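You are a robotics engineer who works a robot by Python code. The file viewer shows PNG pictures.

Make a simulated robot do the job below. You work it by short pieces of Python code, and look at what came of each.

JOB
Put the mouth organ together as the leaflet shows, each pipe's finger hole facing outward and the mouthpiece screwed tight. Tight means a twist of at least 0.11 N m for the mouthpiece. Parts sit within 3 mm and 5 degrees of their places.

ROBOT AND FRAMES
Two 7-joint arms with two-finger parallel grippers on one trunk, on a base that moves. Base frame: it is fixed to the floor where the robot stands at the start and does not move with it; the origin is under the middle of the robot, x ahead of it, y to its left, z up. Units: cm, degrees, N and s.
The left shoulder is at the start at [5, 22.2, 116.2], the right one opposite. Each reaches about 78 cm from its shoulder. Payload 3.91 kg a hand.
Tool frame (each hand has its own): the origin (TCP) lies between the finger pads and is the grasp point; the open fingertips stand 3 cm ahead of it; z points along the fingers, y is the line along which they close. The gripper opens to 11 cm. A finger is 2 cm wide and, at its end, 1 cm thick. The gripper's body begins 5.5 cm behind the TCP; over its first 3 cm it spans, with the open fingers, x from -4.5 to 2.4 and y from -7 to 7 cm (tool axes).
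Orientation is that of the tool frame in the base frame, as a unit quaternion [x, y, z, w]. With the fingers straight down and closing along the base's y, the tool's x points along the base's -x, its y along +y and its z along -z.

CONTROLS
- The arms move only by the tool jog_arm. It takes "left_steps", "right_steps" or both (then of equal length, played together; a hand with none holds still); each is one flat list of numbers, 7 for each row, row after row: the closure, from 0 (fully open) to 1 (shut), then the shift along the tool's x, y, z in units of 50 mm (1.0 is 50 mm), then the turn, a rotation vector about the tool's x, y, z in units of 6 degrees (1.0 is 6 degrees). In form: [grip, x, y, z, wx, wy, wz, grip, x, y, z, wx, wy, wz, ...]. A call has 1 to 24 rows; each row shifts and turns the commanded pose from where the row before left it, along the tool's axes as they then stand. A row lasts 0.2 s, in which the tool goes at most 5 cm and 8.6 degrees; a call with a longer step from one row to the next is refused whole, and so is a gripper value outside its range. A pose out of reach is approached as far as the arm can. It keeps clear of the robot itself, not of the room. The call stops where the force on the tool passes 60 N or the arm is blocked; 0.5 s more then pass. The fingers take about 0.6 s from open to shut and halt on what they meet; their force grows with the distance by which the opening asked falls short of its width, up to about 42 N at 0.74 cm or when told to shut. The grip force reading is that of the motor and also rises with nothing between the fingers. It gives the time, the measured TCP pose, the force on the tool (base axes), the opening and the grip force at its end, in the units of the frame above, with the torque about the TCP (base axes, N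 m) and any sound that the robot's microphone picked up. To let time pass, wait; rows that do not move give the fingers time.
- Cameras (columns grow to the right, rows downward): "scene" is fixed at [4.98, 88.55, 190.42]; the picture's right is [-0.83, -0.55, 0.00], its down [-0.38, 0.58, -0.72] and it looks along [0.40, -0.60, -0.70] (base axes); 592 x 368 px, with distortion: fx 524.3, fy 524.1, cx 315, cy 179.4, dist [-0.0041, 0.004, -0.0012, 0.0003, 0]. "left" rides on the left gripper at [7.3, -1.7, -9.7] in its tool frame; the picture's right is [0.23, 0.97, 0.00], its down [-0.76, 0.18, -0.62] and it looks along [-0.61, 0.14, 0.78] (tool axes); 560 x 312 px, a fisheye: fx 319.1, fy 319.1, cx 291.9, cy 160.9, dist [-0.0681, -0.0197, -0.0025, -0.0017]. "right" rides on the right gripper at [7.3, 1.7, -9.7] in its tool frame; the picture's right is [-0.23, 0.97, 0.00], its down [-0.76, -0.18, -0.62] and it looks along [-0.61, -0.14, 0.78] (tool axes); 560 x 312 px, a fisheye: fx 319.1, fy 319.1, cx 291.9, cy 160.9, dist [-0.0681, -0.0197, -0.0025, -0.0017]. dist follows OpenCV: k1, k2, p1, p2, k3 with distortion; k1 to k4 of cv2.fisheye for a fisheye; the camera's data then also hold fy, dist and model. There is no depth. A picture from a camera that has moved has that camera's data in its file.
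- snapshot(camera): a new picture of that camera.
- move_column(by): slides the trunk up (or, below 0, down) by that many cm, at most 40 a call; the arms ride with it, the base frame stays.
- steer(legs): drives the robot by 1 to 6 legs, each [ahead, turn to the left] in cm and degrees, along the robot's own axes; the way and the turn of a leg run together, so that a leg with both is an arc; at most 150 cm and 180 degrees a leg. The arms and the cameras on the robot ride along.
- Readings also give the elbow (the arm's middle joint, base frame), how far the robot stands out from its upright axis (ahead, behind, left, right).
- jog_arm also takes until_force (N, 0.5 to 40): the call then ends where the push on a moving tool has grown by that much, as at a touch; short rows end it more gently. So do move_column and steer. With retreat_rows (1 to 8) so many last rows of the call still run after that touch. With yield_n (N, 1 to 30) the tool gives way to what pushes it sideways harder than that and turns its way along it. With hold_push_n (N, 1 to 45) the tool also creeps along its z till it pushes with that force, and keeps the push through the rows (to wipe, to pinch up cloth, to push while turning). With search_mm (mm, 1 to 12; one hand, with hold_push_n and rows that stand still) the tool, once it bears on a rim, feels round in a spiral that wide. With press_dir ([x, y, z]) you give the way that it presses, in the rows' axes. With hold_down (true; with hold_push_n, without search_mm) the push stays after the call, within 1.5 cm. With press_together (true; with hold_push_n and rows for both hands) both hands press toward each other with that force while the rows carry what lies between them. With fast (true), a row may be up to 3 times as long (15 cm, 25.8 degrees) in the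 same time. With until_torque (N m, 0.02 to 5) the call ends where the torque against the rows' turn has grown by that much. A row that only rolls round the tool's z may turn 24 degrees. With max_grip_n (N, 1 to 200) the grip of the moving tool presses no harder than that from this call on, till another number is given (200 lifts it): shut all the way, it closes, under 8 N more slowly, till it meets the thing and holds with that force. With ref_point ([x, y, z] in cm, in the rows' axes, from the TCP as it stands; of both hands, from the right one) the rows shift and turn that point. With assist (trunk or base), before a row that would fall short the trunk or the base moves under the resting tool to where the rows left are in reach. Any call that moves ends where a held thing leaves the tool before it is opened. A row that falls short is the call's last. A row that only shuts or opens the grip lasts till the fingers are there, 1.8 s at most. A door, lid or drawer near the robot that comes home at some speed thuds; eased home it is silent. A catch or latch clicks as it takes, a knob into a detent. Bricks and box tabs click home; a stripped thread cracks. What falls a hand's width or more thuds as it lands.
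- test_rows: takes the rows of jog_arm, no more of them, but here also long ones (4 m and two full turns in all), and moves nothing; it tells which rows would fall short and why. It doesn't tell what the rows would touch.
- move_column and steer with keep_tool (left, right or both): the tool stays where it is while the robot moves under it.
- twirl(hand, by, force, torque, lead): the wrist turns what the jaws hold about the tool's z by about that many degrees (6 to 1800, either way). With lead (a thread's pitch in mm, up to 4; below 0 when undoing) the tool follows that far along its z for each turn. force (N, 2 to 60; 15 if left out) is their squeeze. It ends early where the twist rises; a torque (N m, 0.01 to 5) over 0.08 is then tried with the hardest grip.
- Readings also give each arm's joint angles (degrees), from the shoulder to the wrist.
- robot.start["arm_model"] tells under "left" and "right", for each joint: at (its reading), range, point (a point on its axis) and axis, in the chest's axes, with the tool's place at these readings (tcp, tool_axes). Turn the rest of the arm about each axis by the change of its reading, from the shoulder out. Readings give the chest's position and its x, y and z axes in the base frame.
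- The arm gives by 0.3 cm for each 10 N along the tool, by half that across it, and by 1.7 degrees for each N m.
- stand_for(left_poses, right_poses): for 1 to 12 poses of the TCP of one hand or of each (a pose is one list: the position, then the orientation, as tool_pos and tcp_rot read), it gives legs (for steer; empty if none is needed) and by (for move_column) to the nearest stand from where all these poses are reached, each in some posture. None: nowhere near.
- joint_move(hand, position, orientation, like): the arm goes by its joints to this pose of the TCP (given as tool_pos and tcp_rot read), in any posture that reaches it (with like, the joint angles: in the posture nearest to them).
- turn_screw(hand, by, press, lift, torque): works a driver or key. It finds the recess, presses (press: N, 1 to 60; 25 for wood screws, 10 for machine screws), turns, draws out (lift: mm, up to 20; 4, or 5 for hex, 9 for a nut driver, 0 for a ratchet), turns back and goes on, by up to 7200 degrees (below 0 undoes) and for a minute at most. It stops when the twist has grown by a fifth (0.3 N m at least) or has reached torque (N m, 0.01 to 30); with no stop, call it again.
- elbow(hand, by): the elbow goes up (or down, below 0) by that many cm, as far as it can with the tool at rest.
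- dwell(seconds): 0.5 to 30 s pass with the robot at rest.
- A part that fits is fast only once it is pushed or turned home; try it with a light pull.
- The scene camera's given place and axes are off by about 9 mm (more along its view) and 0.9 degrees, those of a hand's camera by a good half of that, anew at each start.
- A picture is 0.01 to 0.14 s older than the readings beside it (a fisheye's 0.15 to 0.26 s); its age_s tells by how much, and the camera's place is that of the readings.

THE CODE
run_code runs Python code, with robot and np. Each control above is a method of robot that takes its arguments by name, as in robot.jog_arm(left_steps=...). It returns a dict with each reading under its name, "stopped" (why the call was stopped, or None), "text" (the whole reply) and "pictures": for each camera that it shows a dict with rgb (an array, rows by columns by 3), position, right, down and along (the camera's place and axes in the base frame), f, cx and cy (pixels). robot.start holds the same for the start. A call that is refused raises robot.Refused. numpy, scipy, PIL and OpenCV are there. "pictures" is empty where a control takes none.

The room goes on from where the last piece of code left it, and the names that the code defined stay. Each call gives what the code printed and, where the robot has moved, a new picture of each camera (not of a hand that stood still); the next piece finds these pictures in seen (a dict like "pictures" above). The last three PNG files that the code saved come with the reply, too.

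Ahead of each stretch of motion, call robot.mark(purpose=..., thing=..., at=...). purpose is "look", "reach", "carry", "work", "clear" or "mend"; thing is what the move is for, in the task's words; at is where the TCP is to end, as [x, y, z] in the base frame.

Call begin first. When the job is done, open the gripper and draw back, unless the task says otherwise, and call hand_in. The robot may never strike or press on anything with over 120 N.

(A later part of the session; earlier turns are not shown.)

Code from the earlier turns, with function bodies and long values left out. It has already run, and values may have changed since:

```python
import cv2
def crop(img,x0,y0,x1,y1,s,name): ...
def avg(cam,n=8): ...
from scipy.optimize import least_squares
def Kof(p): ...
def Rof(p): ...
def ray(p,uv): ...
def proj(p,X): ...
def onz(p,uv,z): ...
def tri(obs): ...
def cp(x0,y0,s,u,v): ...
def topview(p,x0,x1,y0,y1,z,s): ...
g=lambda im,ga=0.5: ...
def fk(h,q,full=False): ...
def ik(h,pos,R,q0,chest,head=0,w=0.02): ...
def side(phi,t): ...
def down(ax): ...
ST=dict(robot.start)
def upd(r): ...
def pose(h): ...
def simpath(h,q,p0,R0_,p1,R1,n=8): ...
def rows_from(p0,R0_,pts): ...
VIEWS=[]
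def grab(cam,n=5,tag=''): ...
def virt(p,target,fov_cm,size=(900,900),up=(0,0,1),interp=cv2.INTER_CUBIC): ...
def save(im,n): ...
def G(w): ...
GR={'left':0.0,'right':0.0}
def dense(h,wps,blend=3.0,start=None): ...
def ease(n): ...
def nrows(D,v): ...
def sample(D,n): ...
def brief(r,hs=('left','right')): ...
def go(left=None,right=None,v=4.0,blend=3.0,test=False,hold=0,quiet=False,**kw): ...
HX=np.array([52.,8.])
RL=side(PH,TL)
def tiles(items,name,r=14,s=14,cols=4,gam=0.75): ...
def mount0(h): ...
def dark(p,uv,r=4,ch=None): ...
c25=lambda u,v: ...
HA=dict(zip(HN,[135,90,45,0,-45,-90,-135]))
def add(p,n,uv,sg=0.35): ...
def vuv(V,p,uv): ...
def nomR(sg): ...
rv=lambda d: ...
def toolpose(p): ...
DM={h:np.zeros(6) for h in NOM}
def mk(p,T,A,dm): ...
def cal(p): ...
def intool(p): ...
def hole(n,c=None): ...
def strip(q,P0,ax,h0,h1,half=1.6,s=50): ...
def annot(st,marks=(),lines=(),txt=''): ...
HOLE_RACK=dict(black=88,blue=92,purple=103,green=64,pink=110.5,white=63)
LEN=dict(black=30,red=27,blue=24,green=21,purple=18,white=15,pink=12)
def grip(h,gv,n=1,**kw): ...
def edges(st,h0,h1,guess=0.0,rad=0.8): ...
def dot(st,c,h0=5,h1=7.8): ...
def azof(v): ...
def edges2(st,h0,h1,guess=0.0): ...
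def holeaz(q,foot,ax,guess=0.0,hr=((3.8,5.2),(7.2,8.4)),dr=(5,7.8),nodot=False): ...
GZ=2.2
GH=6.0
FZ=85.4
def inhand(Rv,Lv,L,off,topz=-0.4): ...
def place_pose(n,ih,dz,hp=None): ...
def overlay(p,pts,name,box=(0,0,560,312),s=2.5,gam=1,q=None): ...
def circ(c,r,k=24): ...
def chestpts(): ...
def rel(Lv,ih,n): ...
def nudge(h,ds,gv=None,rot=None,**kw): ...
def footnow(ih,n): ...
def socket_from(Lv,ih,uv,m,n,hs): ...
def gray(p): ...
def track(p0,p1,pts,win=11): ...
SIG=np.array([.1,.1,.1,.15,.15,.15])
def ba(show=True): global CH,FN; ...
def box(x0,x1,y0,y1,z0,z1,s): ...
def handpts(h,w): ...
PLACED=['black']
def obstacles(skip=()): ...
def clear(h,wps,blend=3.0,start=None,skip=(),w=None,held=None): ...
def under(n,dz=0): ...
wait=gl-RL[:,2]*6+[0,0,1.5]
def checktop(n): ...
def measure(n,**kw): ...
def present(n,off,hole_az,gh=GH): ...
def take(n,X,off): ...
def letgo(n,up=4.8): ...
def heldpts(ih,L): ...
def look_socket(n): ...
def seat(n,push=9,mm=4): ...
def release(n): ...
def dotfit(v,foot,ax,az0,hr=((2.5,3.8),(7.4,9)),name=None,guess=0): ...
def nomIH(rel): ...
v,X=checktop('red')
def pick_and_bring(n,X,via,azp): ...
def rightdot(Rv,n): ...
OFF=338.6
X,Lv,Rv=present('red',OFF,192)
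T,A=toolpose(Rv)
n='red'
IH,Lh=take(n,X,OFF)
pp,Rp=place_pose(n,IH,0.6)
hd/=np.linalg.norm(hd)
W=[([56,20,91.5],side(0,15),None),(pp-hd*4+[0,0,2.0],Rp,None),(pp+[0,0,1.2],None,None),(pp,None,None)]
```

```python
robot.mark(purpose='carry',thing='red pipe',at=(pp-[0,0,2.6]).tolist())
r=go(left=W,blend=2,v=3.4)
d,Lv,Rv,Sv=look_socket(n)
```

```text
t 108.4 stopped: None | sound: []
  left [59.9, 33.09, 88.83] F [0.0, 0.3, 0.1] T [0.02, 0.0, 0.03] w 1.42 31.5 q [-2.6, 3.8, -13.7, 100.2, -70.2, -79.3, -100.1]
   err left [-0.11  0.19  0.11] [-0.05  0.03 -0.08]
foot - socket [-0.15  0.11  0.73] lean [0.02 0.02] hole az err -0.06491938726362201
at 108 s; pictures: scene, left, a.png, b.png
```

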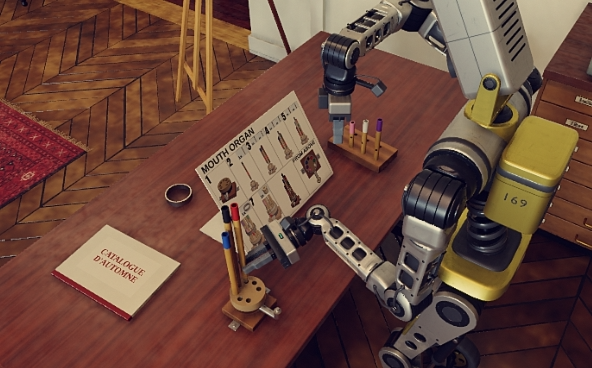

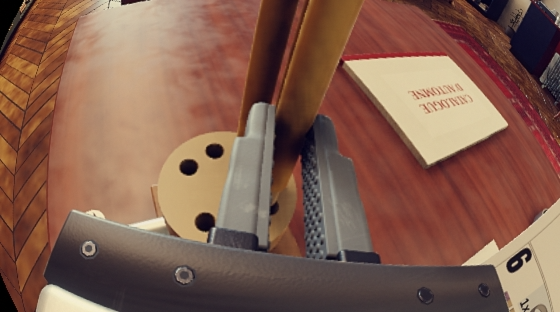

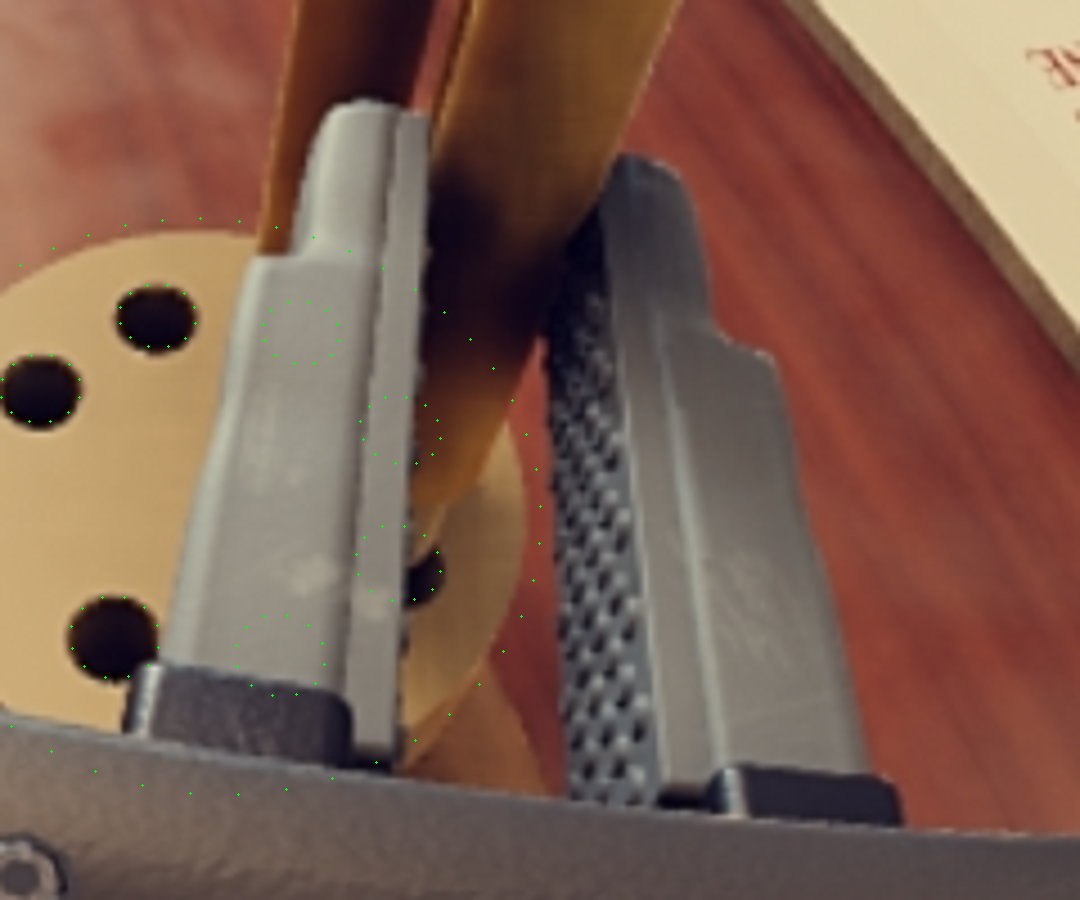

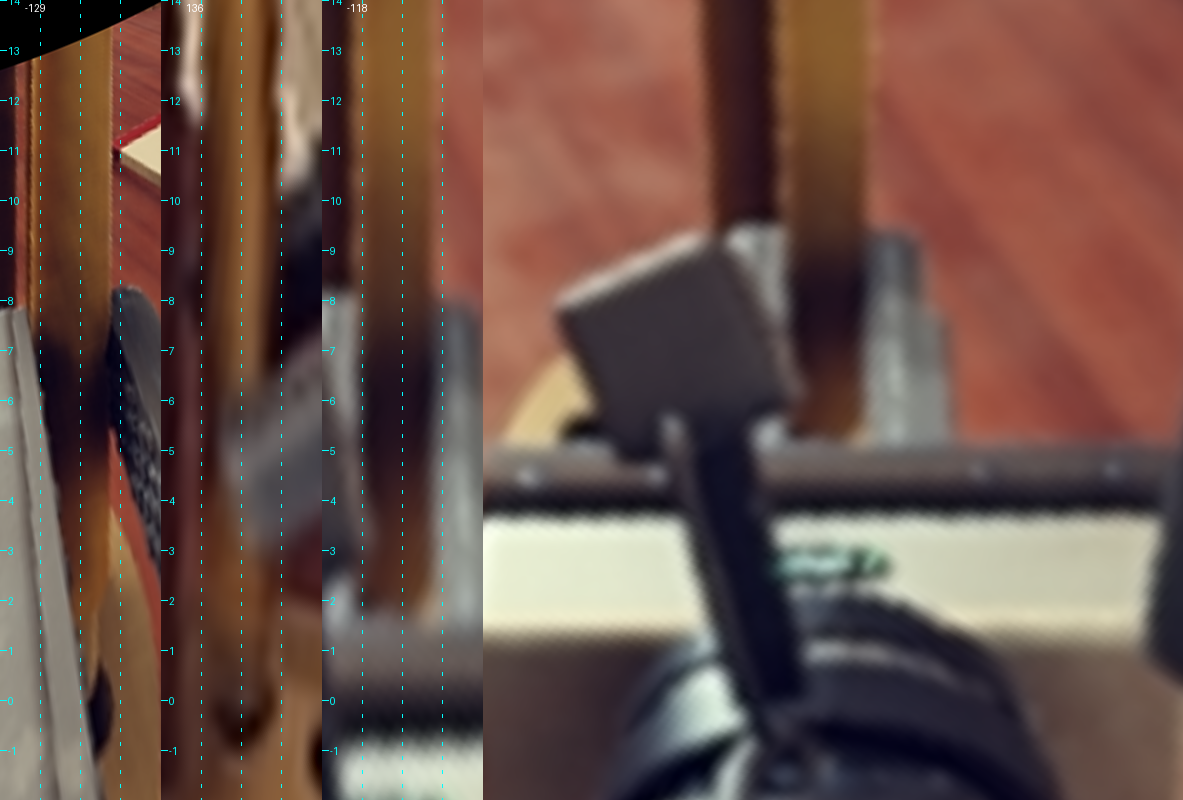

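```python
def refine(Lv,ms):
    q=cal(Lv); ob=[]
    for m in ms:
        if isinstance(m,str):
            uv=proj(q,hole(m)); u=dark(Lv,uv,13); print(m,u-uv,end='; '); ob.append((m,u))
        else: ob.append(m)
    for m,u in ob: add(Lv,'h_'+m,u,.4)
    T,A=toolpose(Lv)
    f=lambda d: np.r_[((proj(mk(Lv,T+d[:3],rv(d[3:])@A,DM['left']),np.array([hole(m) for m,u in ob]))-np.array([u for m,u in ob]))/.4).ravel(),d/SIG]
    Lv['dv']=least_squares(f,np.zeros(6)).x; print(Lv['dv'])
def lower(n,d):
    robot.mark(purpose='carry',thing=n+' pipe',at=(pose('left')[0]-[d[0],d[1],d[2]+2]).tolist())
    rest=d[2]+2.45-0.2-0.75
    r=nudge('left',[[-d[0],-d[1],-0.2]]+[[0,0,-.25]]*3+[[0,0,-rest/6]]*6,until_force=5)
    f=footnow(IH,n)
    if f[2]>-0.6: f=seat(n,mm=3)
    return f
refine(Lv,['purple','pink',('white',cp(180,80,4.5,114,640))])
d=rel(Lv,IH,n)
f=lower(n,d)
```

```text
purple [-0.33  1.05]; pink [-0.16  1.05]; [ 0.02  0.02  0.06  0.03 -0.   -0.02]
foot - socket [-0.13  0.14  0.79] lean [ 0.02 -0.01] hole az err -0.0860100876127563
t 111.0 stopped: stopped in row 10 (left hand): the force on the tool changed by as much as was asked; the commanded pose now lies on the row's line, as far along as the tool got | sound: []
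  left [60.07, 32.83, 86.23] F [0.8, -0.8, 0.6] T [0.0, 0.0, 0.0] w 1.42 30.9 q [-2.3, 3.7, -14.1, 94.6, -71.3, -77.9, -94.9]
   foot-socket [ 0.05 -0.07 -1.9 ] lean [0.04 0.03]
at 111 s; pictures: scene, left
```

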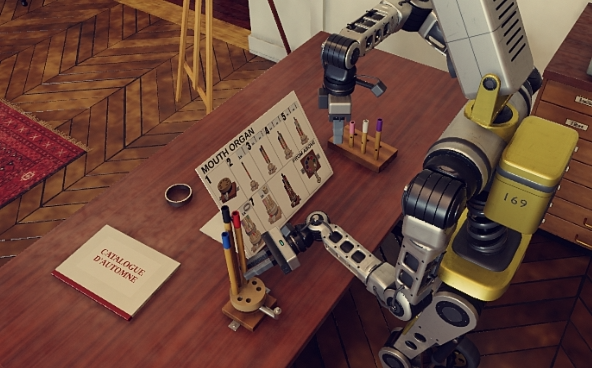

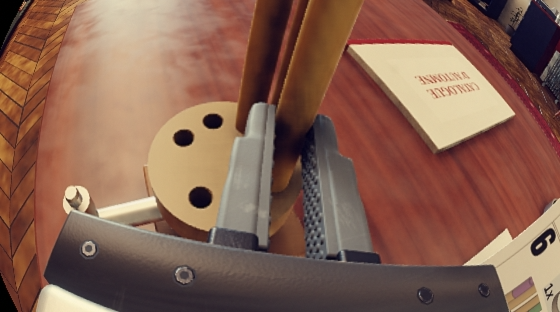

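```python
def release(n):
    robot.mark(purpose='clear',thing=n+' pipe',at=wait.tolist())
    p,R=pose('left'); fz=ST['left_ft_force'][2]
    rows=([1,*(R.T@np.array([0,0,fz/22])/5),0,0,0] if fz>3 else [])+[G(3.2),0,0,0,0,0,0]
    r=upd(robot.jog_arm(left_steps=rows)); GR['left']=G(3.2); brief(r,['left'])
    Lv=grab('left',8); Rv=grab('right'); Sv=grab('scene')
    overlay(Lv,chestpts(),'a.png',box=(40,60,460,280),s=3.3)
    az,im=dotfit(Lv,hole(n)-[0,0,2],np.array([0,0,1.]),HA[n]); im=cv2.resize(im,(460,650))
    save(np.hstack([im]+[annot(strip(cal(v),hole(n),[0,0,1],a,a+13),lines=(-.8,0,.8),txt='%.0f'%azof(cal(v)['position']-hole(n))) for v in (Sv,Rv) for a in (-1,12)]),'b.png')
    if n not in PLACED: PLACED.append(n)
    return Lv,Rv,Sv
Lv,Rv,Sv=release('red'); LRED=Lv
p,R=pose('left'); hd=np.r_[R[:2,2],0]; hd/=np.linalg.norm(hd)
WL=[(p-hd*4+[0,0,.7],None,None),([53,20,92],side(5,15),None),(wait,RL,G(4.5))]
clear('left',WL)
WR=[([56,-14,108],down(245),None),(under('purple',8),down(261),G(3.4)),(under('purple'),None,None)]
go(left=WL,right=WR,test=True)
```

```text
t 111.6 stopped: None | sound: []
  left [60.07, 32.84, 86.23] F [0.2, 0.4, -0.6] T [-0.02, -0.03, 0.01] w 3.24 0.0 q [-2.4, 3.7, -14.1, 94.6, -71.3, -77.9, -94.9]
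edges [[-0.8, 0.78], [-0.76, 0.82]] az -45.0 rel 82.8 h 6.54 score 0.16
clearance [((0.7, 0.01), ('finger', 'red')), ((1.04, 0.0), ('finger', 'black')), ((1.85, 0.0), ('finger', 'blue')), ((2.59, 0.0), ('finger', 'chest')), ((4.33, 0.0), ('body', 'chest')), ((4.84, 0.0), ('body', 'stud'))]
20 rows; every row is in reach
at 112 s; pictures: scene, left, a.png, b.png
```

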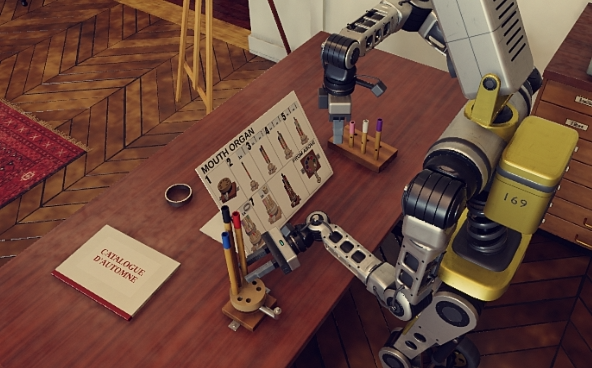

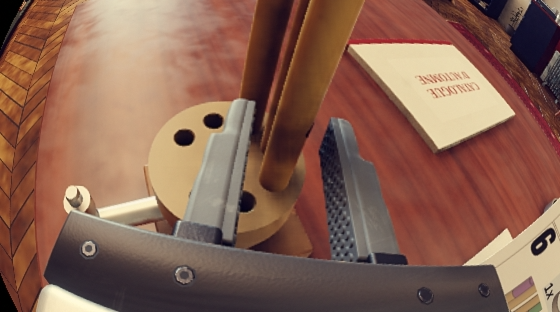

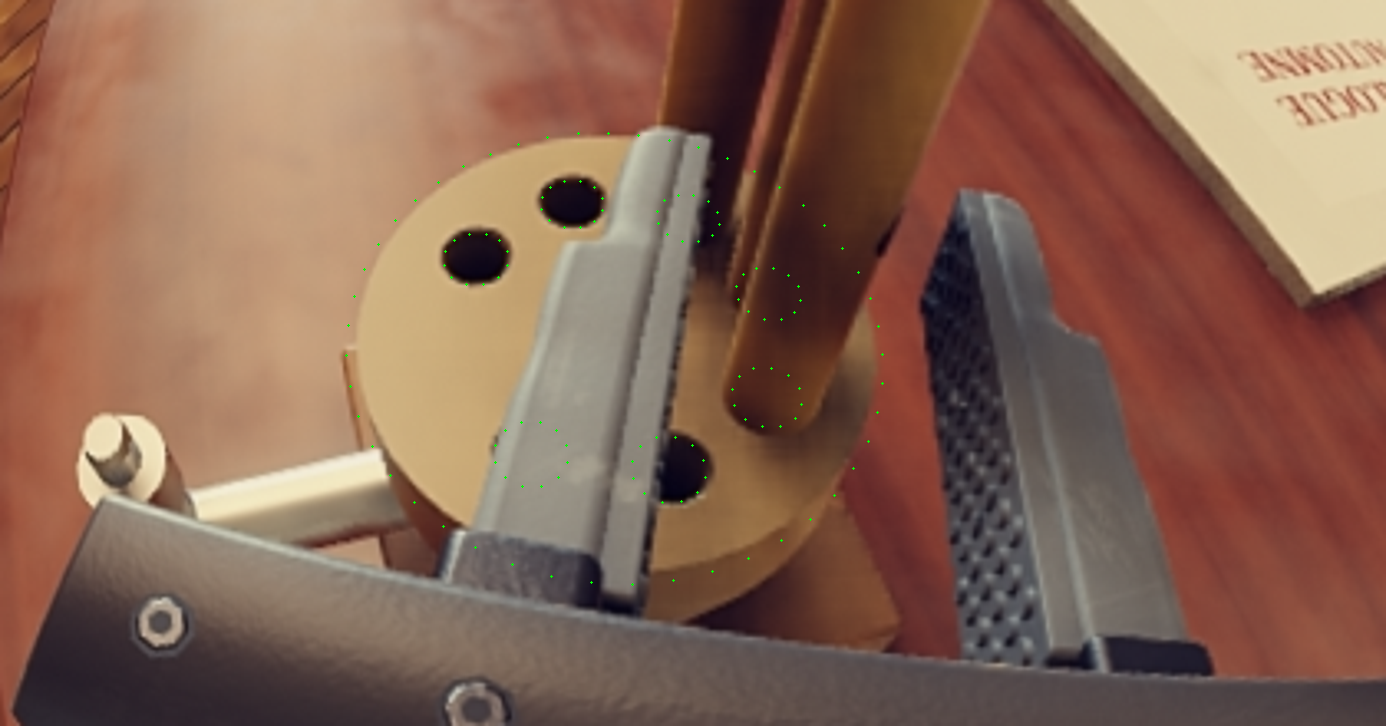

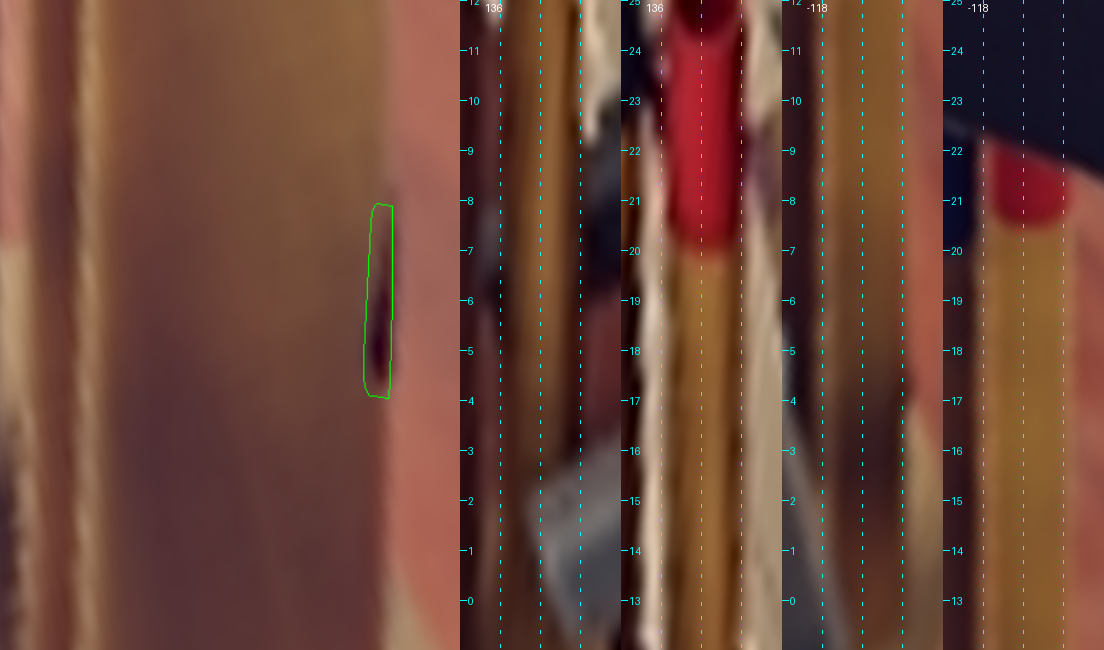

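```python
refine(LRED,['purple','pink'])
robot.mark(purpose='reach',thing='purple pipe',at=under('purple').tolist())
r=go(left=WL,right=WR,v=3.6)
v,X=checktop('purple')
```

```text
purple [ 0.05 -0.62]; pink [ 0.07 -0.57]; [-0.01 -0.02 -0.02 -0.01  0.    0.  ]
t 116.9 stopped: None | sound: []
  left [48.11, 14.72, 94.89] F [0.5, -0.2, 0.4] T [0.03, 0.03, 0.01] w 4.54 0.1 q [-28.3, 62.1, -15.2, 129.2, -53.0, 16.8, -91.1]
  right [58.79, -27.82, 92.67] F [-0.1, -0.4, 0.7] T [0.02, -0.03, 0.01] w 3.49 0.0 q [83.8, 60.4, -102.4, 107.5, 81.6, -74.1, -32.7]
   err left [ 0.07 -0.14 -0.13] [-0.05 -0.06  0.1 ]
   err right [ 0.19  0.13 -0.02] [ 0.   -0.    0.24]
top in tool [ 0.3   0.24 -0.35] [302.53 157.11]
at 117 s; pictures: scene, right, left
```

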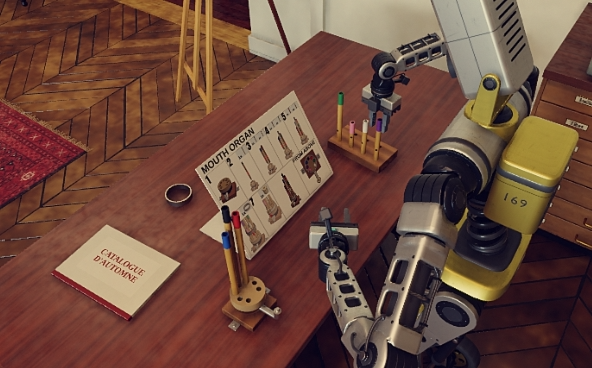

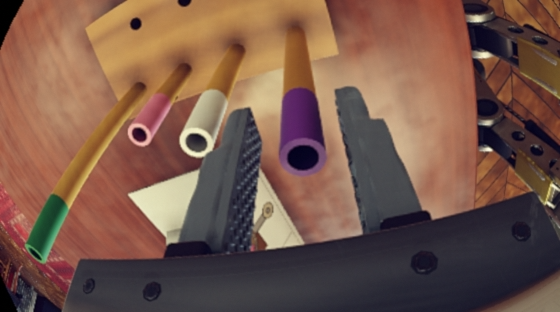

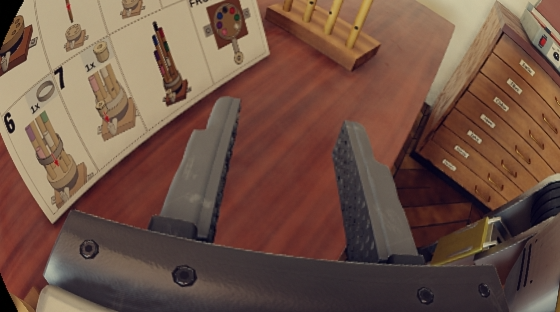

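```python
def pick_and_bring(n,X,via,azp):
    print('rack OFF',(HOLE_RACK[n]-azof(pose('right')[1][:,0]))%360)
    r=upd(robot.jog_arm(right_steps=[G(2.9),X[0]*.8/5,X[1]/5,0,0,0,0, 1,0,0,0,0,0,0],max_grip_n=20)); GR['right']=1; brief(r,['right'])
    assert 1.3<r['right_grip_width']<1.7
    p,R=pose('right'); zt=FZ+LEN[n]-0.35
    robot.mark(purpose='carry',thing=n+' pipe',at=[52,8,zt])
    W=[(p+np.array(v_),None,None) for v_ in via]+[([54.5,2,zt],down(azp),None)]
    r=go(right=W,v=3.2)
    if r['stopped']: return
    return measure(n) if LEN[n]>14 else measure(n,hr=((2.6,3.8),(3.8,5.2)),dr=(5,7.0))
o=pick_and_bring('purple',X,[(0,0,7)],252)
```

```text
rack OFF 201.7601209101273
t 118.4 stopped: None | sound: []
  right [58.54, -28.05, 92.71] F [0.4, -1.1, 0.4] T [0.03, -0.02, -0.01] w 1.49 20.7 q [83.8, 61.1, -102.4, 108.1, 81.4, -74.1, -32.8]
t 121.7 stopped: None | sound: []
  right [54.32, 1.98, 102.85] F [-0.5, -1.0, -0.1] T [0.03, 0.0, 0.02] w 1.48 19.7 q [93.5, 12.3, -93.9, 102.4, 92.8, -86.3, 17.6]
   err right [-0.18 -0.02 -0.2 ] [-0.25 -0.04  0.34]
edges [[-0.96, 0.68], [-0.96, 0.66]] c -0.16 dot u -0.26 (-0.60..0.08) h 6.10 rel -18.1 cam az 112.9 -> az 94.9
OFF 202.59825358026706
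pipe in left tool [ 0.11  0.95 14.64]
at 122 s; pictures: scene, right, b.png
```

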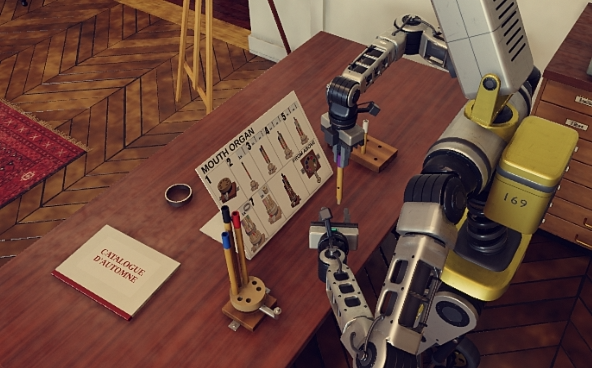

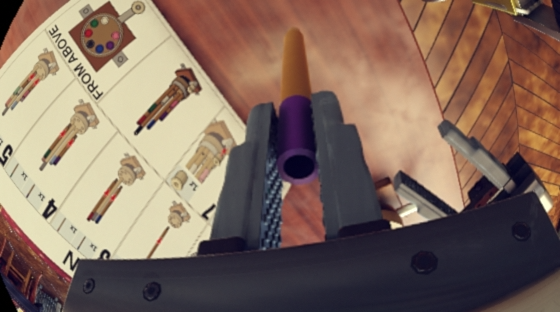

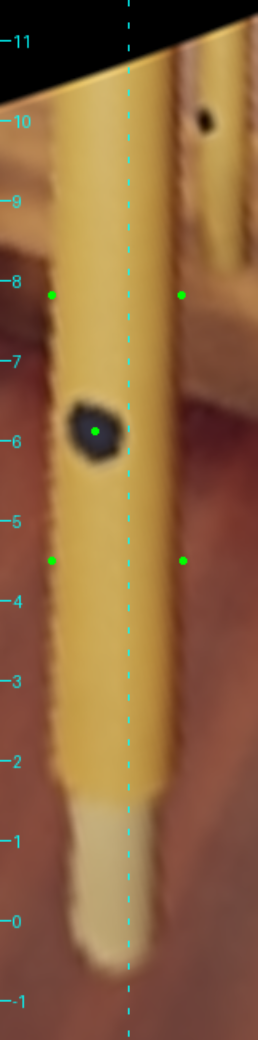

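```python
def present(n,off,hole_az,gh=GH):
    zt=FZ+LEN[n]-0.35; g_=np.r_[HX,FZ+gh]-RL[:,2]*GZ
    r=go(right=[([52,8,zt],down(hole_az-off),None)],left=[(g_,RL,G(3.6))],v=3.2)
    assert not r['stopped']
    Lv=grab('left',8); Rv=grab('right'); T,A=toolpose(Rv); hr=((2.5,4),(7.6,9)) if LEN[n]>14 else ((2.3,3.3),(3.3,4.5))
    az,im,c,st=holeaz(cal(Lv),T+A[:,2]*(LEN[n]-.35),-A[:,2],hr=hr,nodot=True)
    az,im2=dotfit(Lv,T+A[:,2]*(LEN[n]-.35),-A[:,2],hole_az,hr=hr); print('OFF',(az-azof(A[:,0]))%360)
    Tl,Al=toolpose(Lv); X=Al.T@(T+A[:,2]*(LEN[n]-.35-gh)+c*st['e']-Tl); print('pipe in left tool',X)
    save(np.hstack([im,cv2.resize(im2,(460,650))]),'b.png')
    return X,Lv,Rv
n='purple'; OFF=202.7
X,Lv,Rv=present(n,OFF,55)
assert abs(X[1])<.5 and abs(X[2]-GZ)<.5
IH,Lh=take(n,X,OFF)
letgo(n)
pp,Rp=place_pose(n,IH,0.6); hd=np.r_[Rp[:2,2],0]; hd/=np.linalg.norm(hd); print(pp,azof(hd))
W=[([49.5,33,91.8],side(-35,15),None),(pp-hd*5+[0,0,2.2],Rp,None),(pp+[0,0,1.2],None,None),(pp,None,None)]
clear('left',W,blend=2,held=heldpts(IH,LEN[n])); go(left=W,test=True)
```

```text
t 124.0 stopped: None | sound: []
  left [50.94, 9.96, 92.06] F [0.2, -0.3, 0.7] T [-0.04, -0.01, 0.02] w 3.78 0.0 q [-3.0, 57.4, -42.6, 122.3, -65.9, 8.6, -79.4]
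  right [52.26, 8.2, 103.19] F [-0.3, 0.1, -0.1] T [-0.02, 0.02, 0.01] w 1.48 19.9 q [93.9, 0.7, -93.7, 95.8, 93.4, -85.9, 62.7]
   err left [0.   0.12 0.09] [-0.08 -0.15  0.28]
   err right [0.26 0.2  0.14] [ 0.03 -0.11 -0.36]
edges [[-0.81, 0.8], [-0.83, 0.76]] c -0.02 dot u 0.02 (0.02..0.02) h 6.00 rel 1.5 cam az 111.0 -> az 112.5
edges [[-0.82, 0.79], [-0.84, 0.77]] az 50.0 rel -61.0 h 6.34 score 0.33
OFF 198.0372977173123
pipe in left tool [ 0.13 -0.28  2.16]
t 125.5 stopped: None | sound: []
  left [51.21, 10.1, 92.11] F [0.8, -0.7, 0.2] T [0.0, 0.01, 0.03] w 1.45 31.5 q [-3.5, 57.3, -41.7, 122.0, -65.4, 9.2, -79.7]
  right [52.26, 8.17, 103.18] F [0.9, -0.2, 0.8] T [0.01, -0.02, -0.01] w 1.49 20.1 q [93.9, 0.7, -93.7, 95.8, 93.4, -85.8, 62.7]
foot [-5.73  0.    3.69] tilt 14.767407208316028 hole az now 54.800713438079875
t 127.0 stopped: None | sound: []
  left [51.21, 10.11, 92.1] F [-0.2, -0.1, 0.8] T [0.02, 0.0, 0.0] w 1.45 30.7 q [-3.2, 57.5, -41.9, 122.3, -65.5, 9.0, -79.4]
  right [52.18, 7.94, 107.97] F [-0.2, -0.8, 0.0] T [0.03, -0.01, -0.02] w 3.51 0.1 q [99.1, 1.4, -89.7, 95.5, 98.9, -89.5, 61.9]
[57.2  40.61 88.88] -25.093286154501598
clearance [((0.49, 1.0), ('finger', 'blue')), ((0.5, 1.0), ('held', 'chest')), ((0.53, 1.0), ('held', 'blue')), ((1.85, 1.0), ('finger', 'black')), ((2.35, 1.0), ('held', 'black')), ((2.43, 1.0), ('finger', 'red'))]
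12 rows; every row is in reach
at 127 s; pictures: scene, right, left, b.png
```

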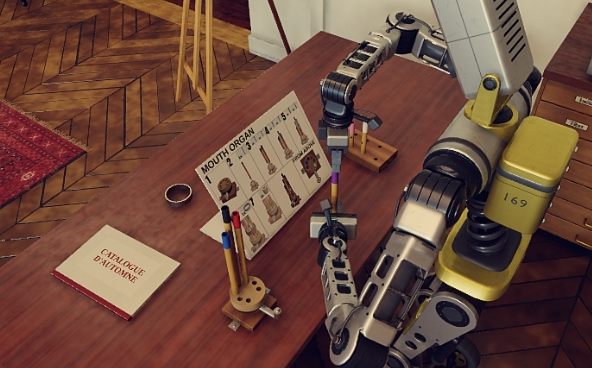

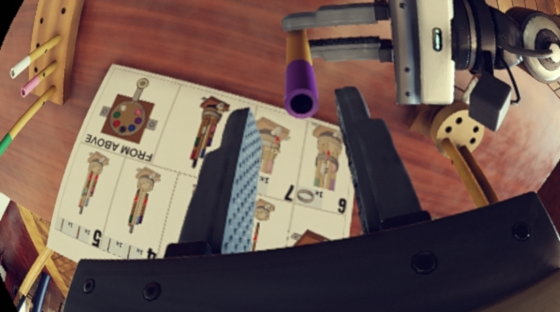

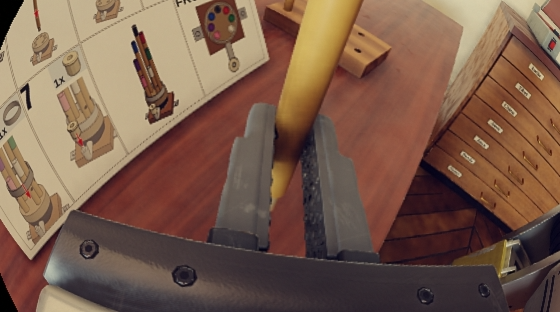

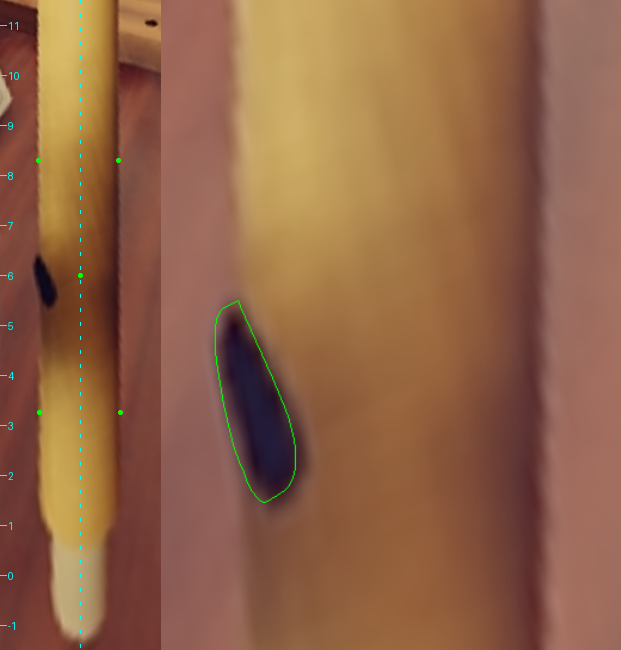

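```python
robot.mark(purpose='carry',thing='purple pipe',at=(pp-[0,0,2.6]).tolist())
r=go(left=W,blend=2,v=3.0)
def look_socket(n):
    Lv=grab('left',8); Rv=grab('right'); Sv=grab('scene')
    overlay(Lv,chestpts(),'a.png',box=(140,80,420,280),s=4.5)
    save(np.hstack([annot(strip(cal(v),hole(n),[0,0,1],-2,12),lines=(-.8,0,.8),txt='%.0f'%azof(cal(v)['position']-hole(n))) for v in (Lv,Sv,Rv)]),'b.png')
    d=rel(Lv,IH,n); return d,Lv,Rv,Sv
d,Lv,Rv,Sv=look_socket(n)
```

```text
t 130.5 stopped: None | sound: []
  left [57.42, 40.57, 88.93] F [0.3, -0.4, -0.1] T [0.02, -0.03, -0.03] w 1.45 30.9 q [-31.6, 46.4, 13.8, 95.0, -39.6, 30.1, -100.2]
   err left [ 0.22 -0.04  0.05] [ 0.39  0.23 -0.33]
foot - socket [ 0.18 -0.04  0.66] lean [ 0.23 -0.34] hole az err -0.3045042244794376
at 130 s; pictures: scene, left, a.png, b.png
```

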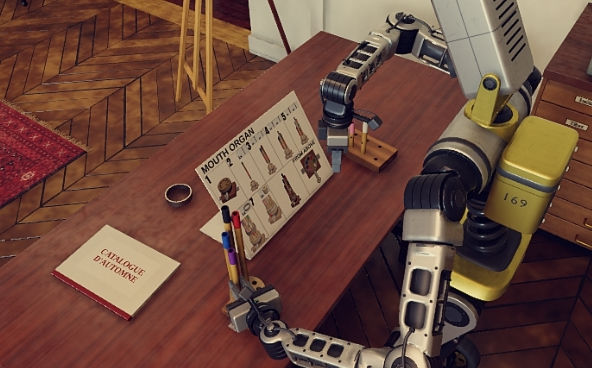

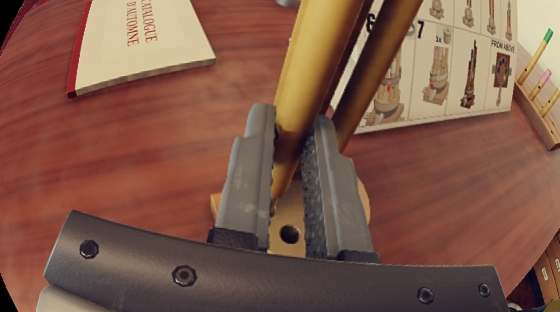

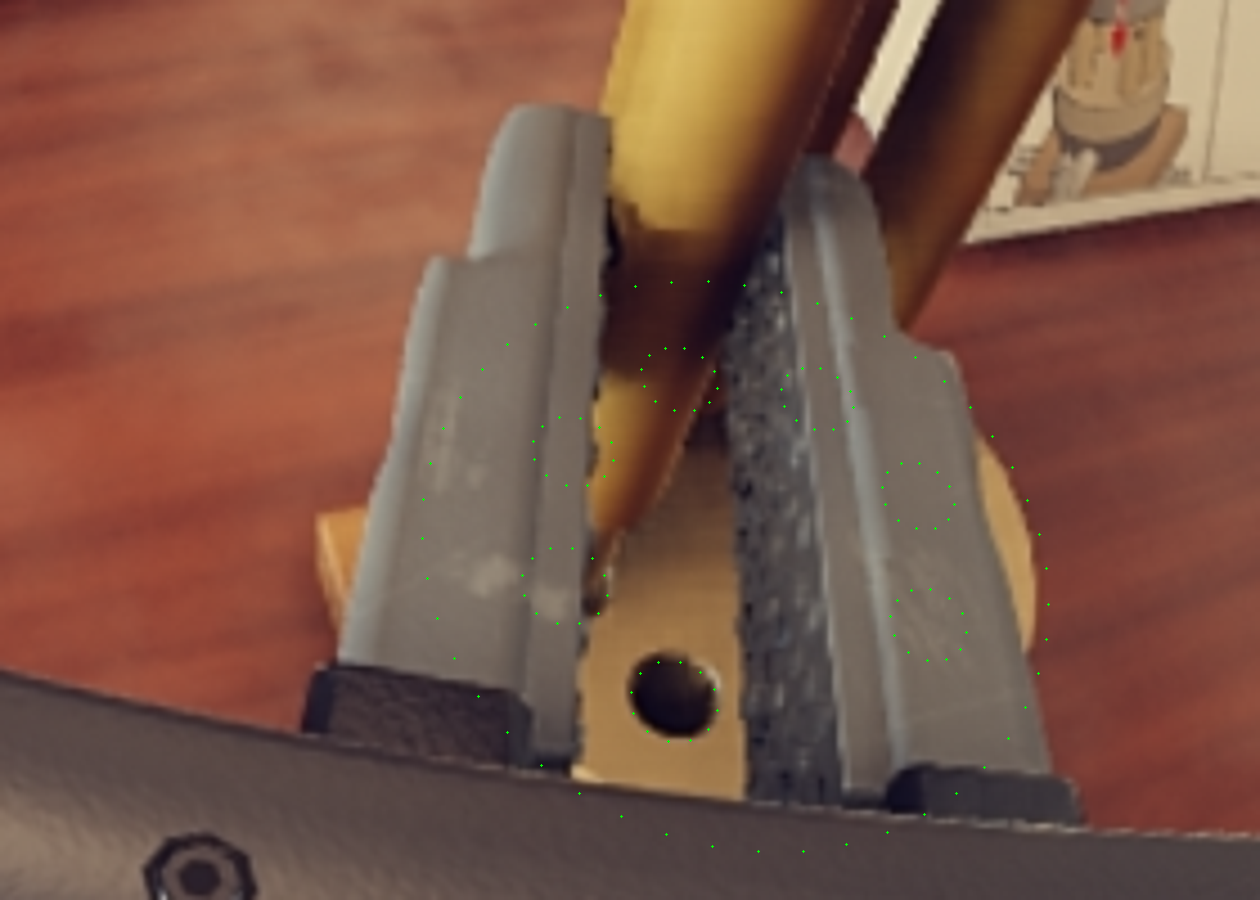

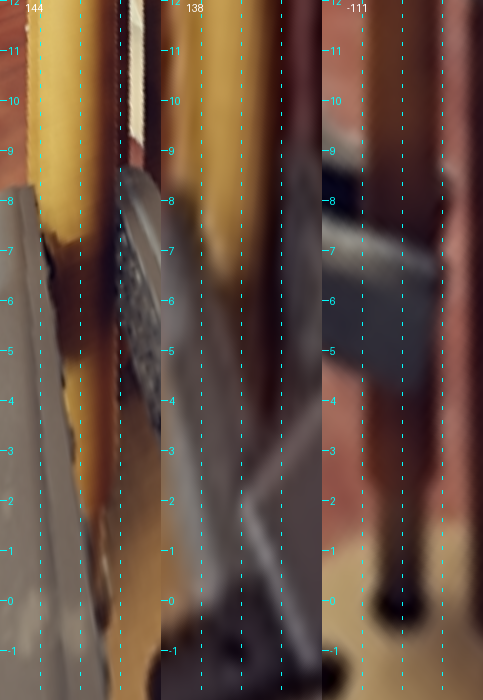

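```python
refine(Lv,[('pink',cp(140,80,4.5,675,694))])
d=rel(Lv,IH,n); d[:2]-=0.04*hd[:2]
f=lower(n,d)
```

```text
[-0.07  0.04 -0.04  0.01  0.02 -0.  ]
foot - socket [0.11 0.   0.63] lean [ 0.25 -0.35] hole az err -0.3094697851401593
t 133.1 stopped: stopped in row 10 (left hand): the force on the tool changed by as much as was asked; the commanded pose now lies on the row's line, as far along as the tool got | sound: []
  left [57.19, 40.58, 86.31] F [-0.4, 0.5, -0.4] T [0.0, 0.01, 0.01] w 1.45 31.0 q [-28.1, 43.0, 11.7, 90.0, -40.3, 33.1, -103.6]
   foot-socket [-0.03 -0.01 -1.97] lean [ 0.08 -0.21]
at 133 s; pictures: scene, left
```

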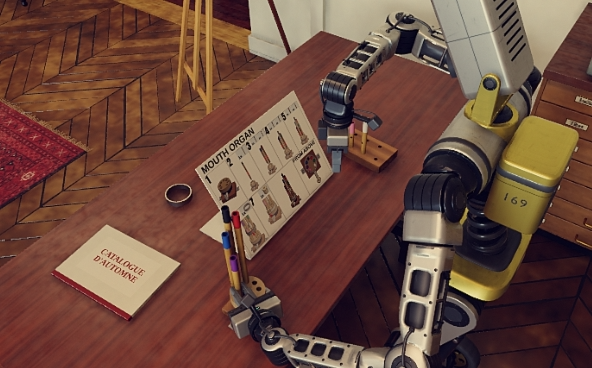

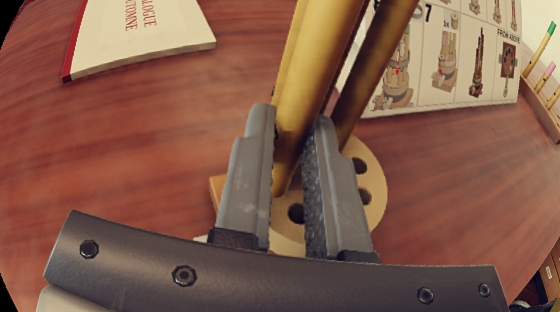

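```python
Lv,Rv,Sv=release('purple'); LPUR=Lv
p,R=pose('left'); hd=np.r_[R[:2,2],0]; hd/=np.linalg.norm(hd)
WL=[(p-hd*4+[0,0,.9],None,None),([49,35,91],side(-38,15),None),(wait,RL,G(4.5))]
clear('left',WL)
WR=[([64,-18,106],down(130),None),(under('green',8),down(84),G(3.4)),(under('green'),None,None)]
clear('right',WR)
go(left=WL,right=WR,test=True)
```

```text
t 133.7 stopped: None | sound: []
  left [57.24, 40.52, 86.32] F [-0.3, 0.4, -0.8] T [0.03, -0.02, 0.01] w 3.25 0.0 q [-28.2, 43.0, 11.7, 90.1, -40.3, 33.0, -103.6]
edges [[-0.82, 0.71], [-1.08, 0.73]] az 99.0 rel -46.6 h 6.82 score 0.21
clearance [((0.71, 0.03), ('finger', 'purple')), ((0.95, 0.0), ('finger', 'blue')), ((1.76, 0.0), ('body', 'stud')), ((1.8, 0.0), ('finger', 'black')), ((2.0, 0.0), ('finger', 'red')), ((2.68, 0.0), ('finger', 'chest'))]
clearance [((6.05, 1.0), ('cam', 'leaflet')), ((8.07, 1.0), ('body', 'leaflet')), ((8.2, 0.82), ('finger', 'leaflet')), ((18.69, 1.0), ('finger', 'table')), ((19.7, 0.0), ('body', 'red')), ((21.84, 0.0), ('body', 'black'))]
22 rows; every row is in reach
at 134 s; pictures: scene, left, a.png, b.png
```

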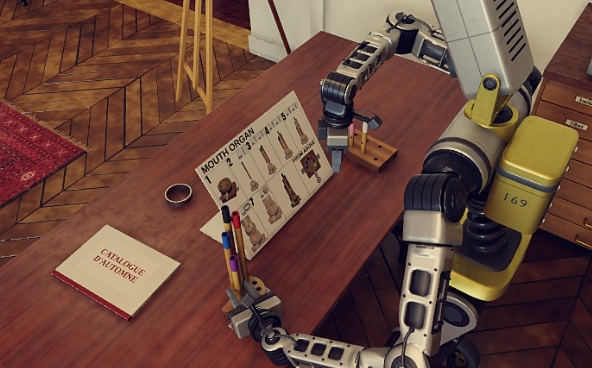

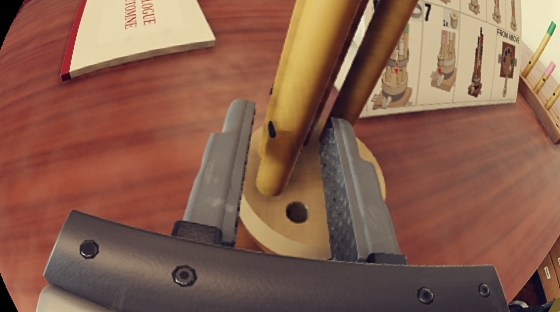

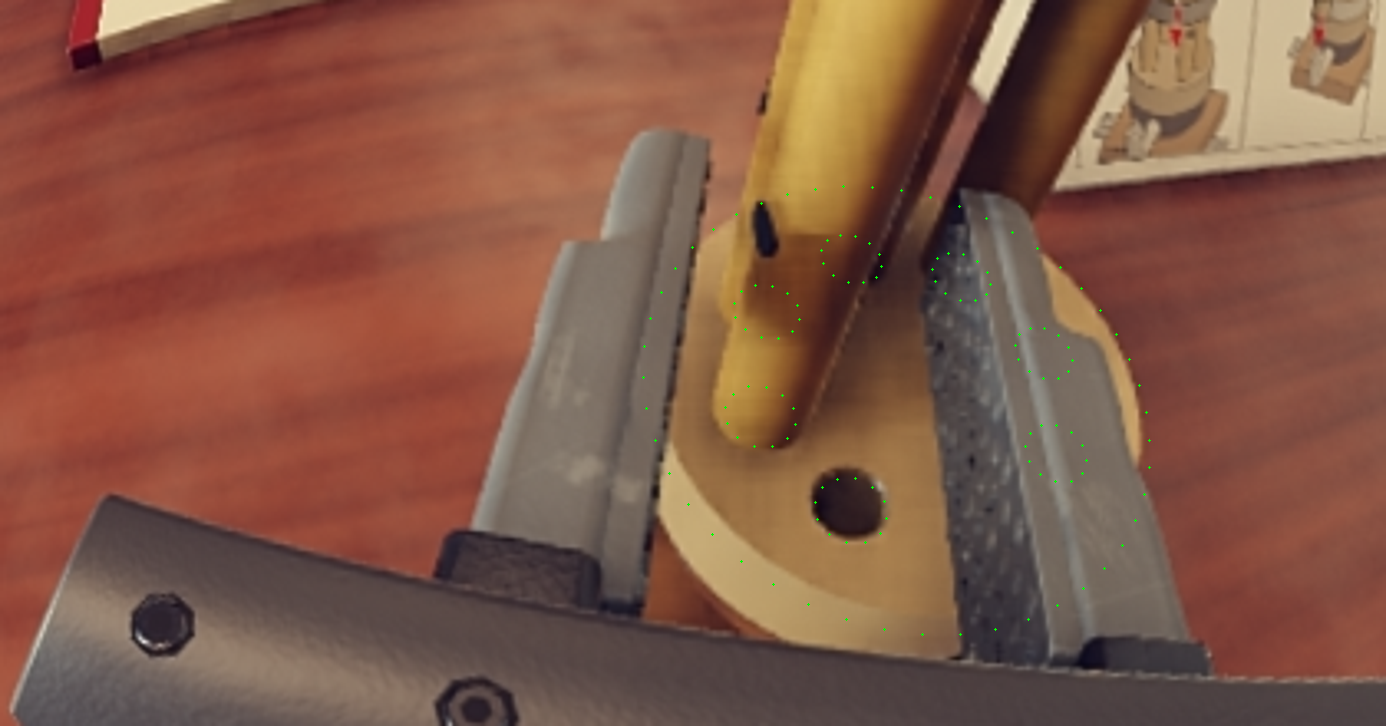

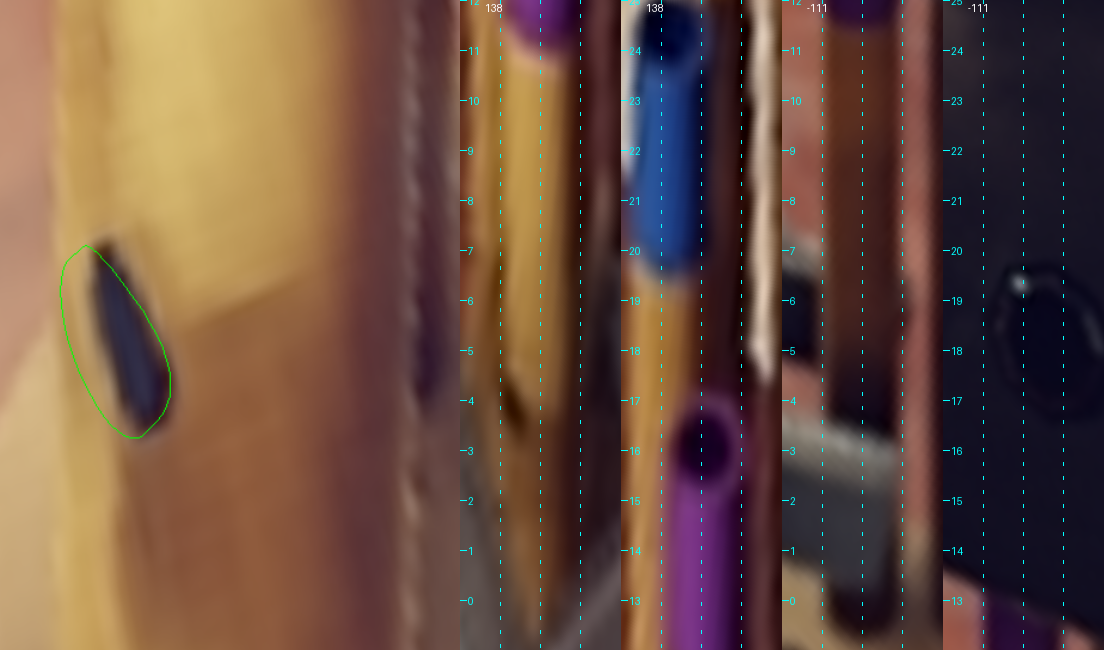

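```python
robot.mark(purpose='reach',thing='green pipe',at=under('green').tolist())
r=go(left=WL,right=WR,v=3.8)
v,X=checktop('green')
```

```text
t 138.9 stopped: None | sound: []
  left [48.05, 14.82, 95.17] F [1.0, -0.3, 0.4] T [0.0, 0.01, 0.01] w 4.45 0.0 q [-29.7, 62.5, -13.2, 130.5, -55.7, 16.9, -87.6]
  right [73.55, -29.36, 95.49] F [0.3, -0.9, 0.0] T [0.01, 0.0, 0.01] w 3.51 0.0 q [87.9, 39.1, -101.2, 64.6, 93.9, -77.9, 121.2]
   err left [ 0.01 -0.04  0.15] [ 0.1   0.25 -0.1 ]
   err right [ 0.02  0.12 -0.2 ] [-0.09 -0.08 -0.  ]
top in tool [-0.15 -0.03 -0.35] [297.64 168.32]
at 139 s; pictures: scene, right, left
```

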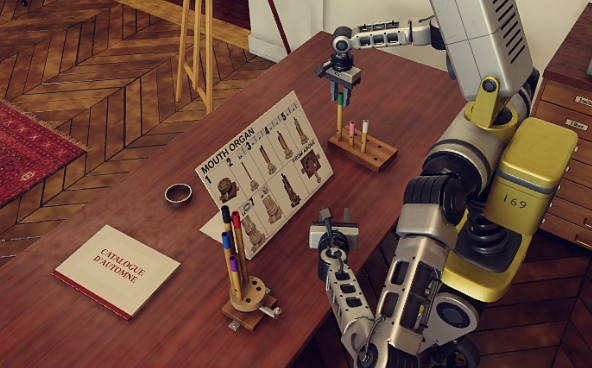

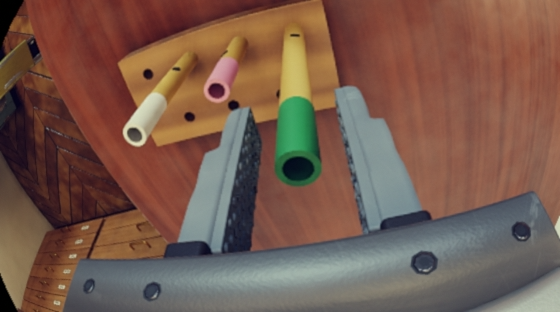

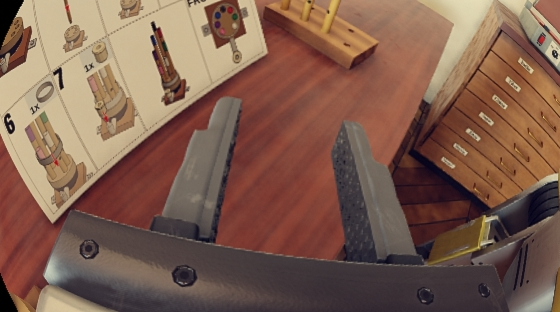

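```python
X[0]=0
o=pick_and_bring('green',X,[(0,0,9),(-5,8.5,13)],133)
save(cv2.resize(np.hstack([rightdot(v,'green'),rightdot(VIEWS[-1],'green')]),None,fx=1.6,fy=1.6),'a.png')
```

```text
rack OFF 340.0000744575666
t 140.4 stopped: None | sound: []
  right [73.47, -29.41, 95.58] F [-0.9, 0.1, 0.3] T [0.02, 0.0, 0.0] w 1.5 20.6 q [87.8, 39.2, -101.1, 64.8, 93.8, -77.9, 121.2]
t 144.3 stopped: None | sound: []
  right [54.49, 1.83, 106.15] F [-0.1, 1.4, 0.1] T [0.0, 0.01, 0.0] w 1.49 20.6 q [99.1, 13.1, -92.9, 102.2, 98.7, -87.1, 135.8]
   err right [-0.01 -0.17  0.1 ] [ 0.24  0.27 -0.18]
edges [[-0.9, 0.72], [-0.9, 0.7]] c -0.10 dot u 0.02 (-0.34..0.38) h 6.55 rel 1.4 cam az 113.2 -> az 114.5
OFF 341.72834977484547
pipe in left tool [ 0.33  0.8  14.82]
at 144 s; pictures: scene, right, b.png, a.png
```

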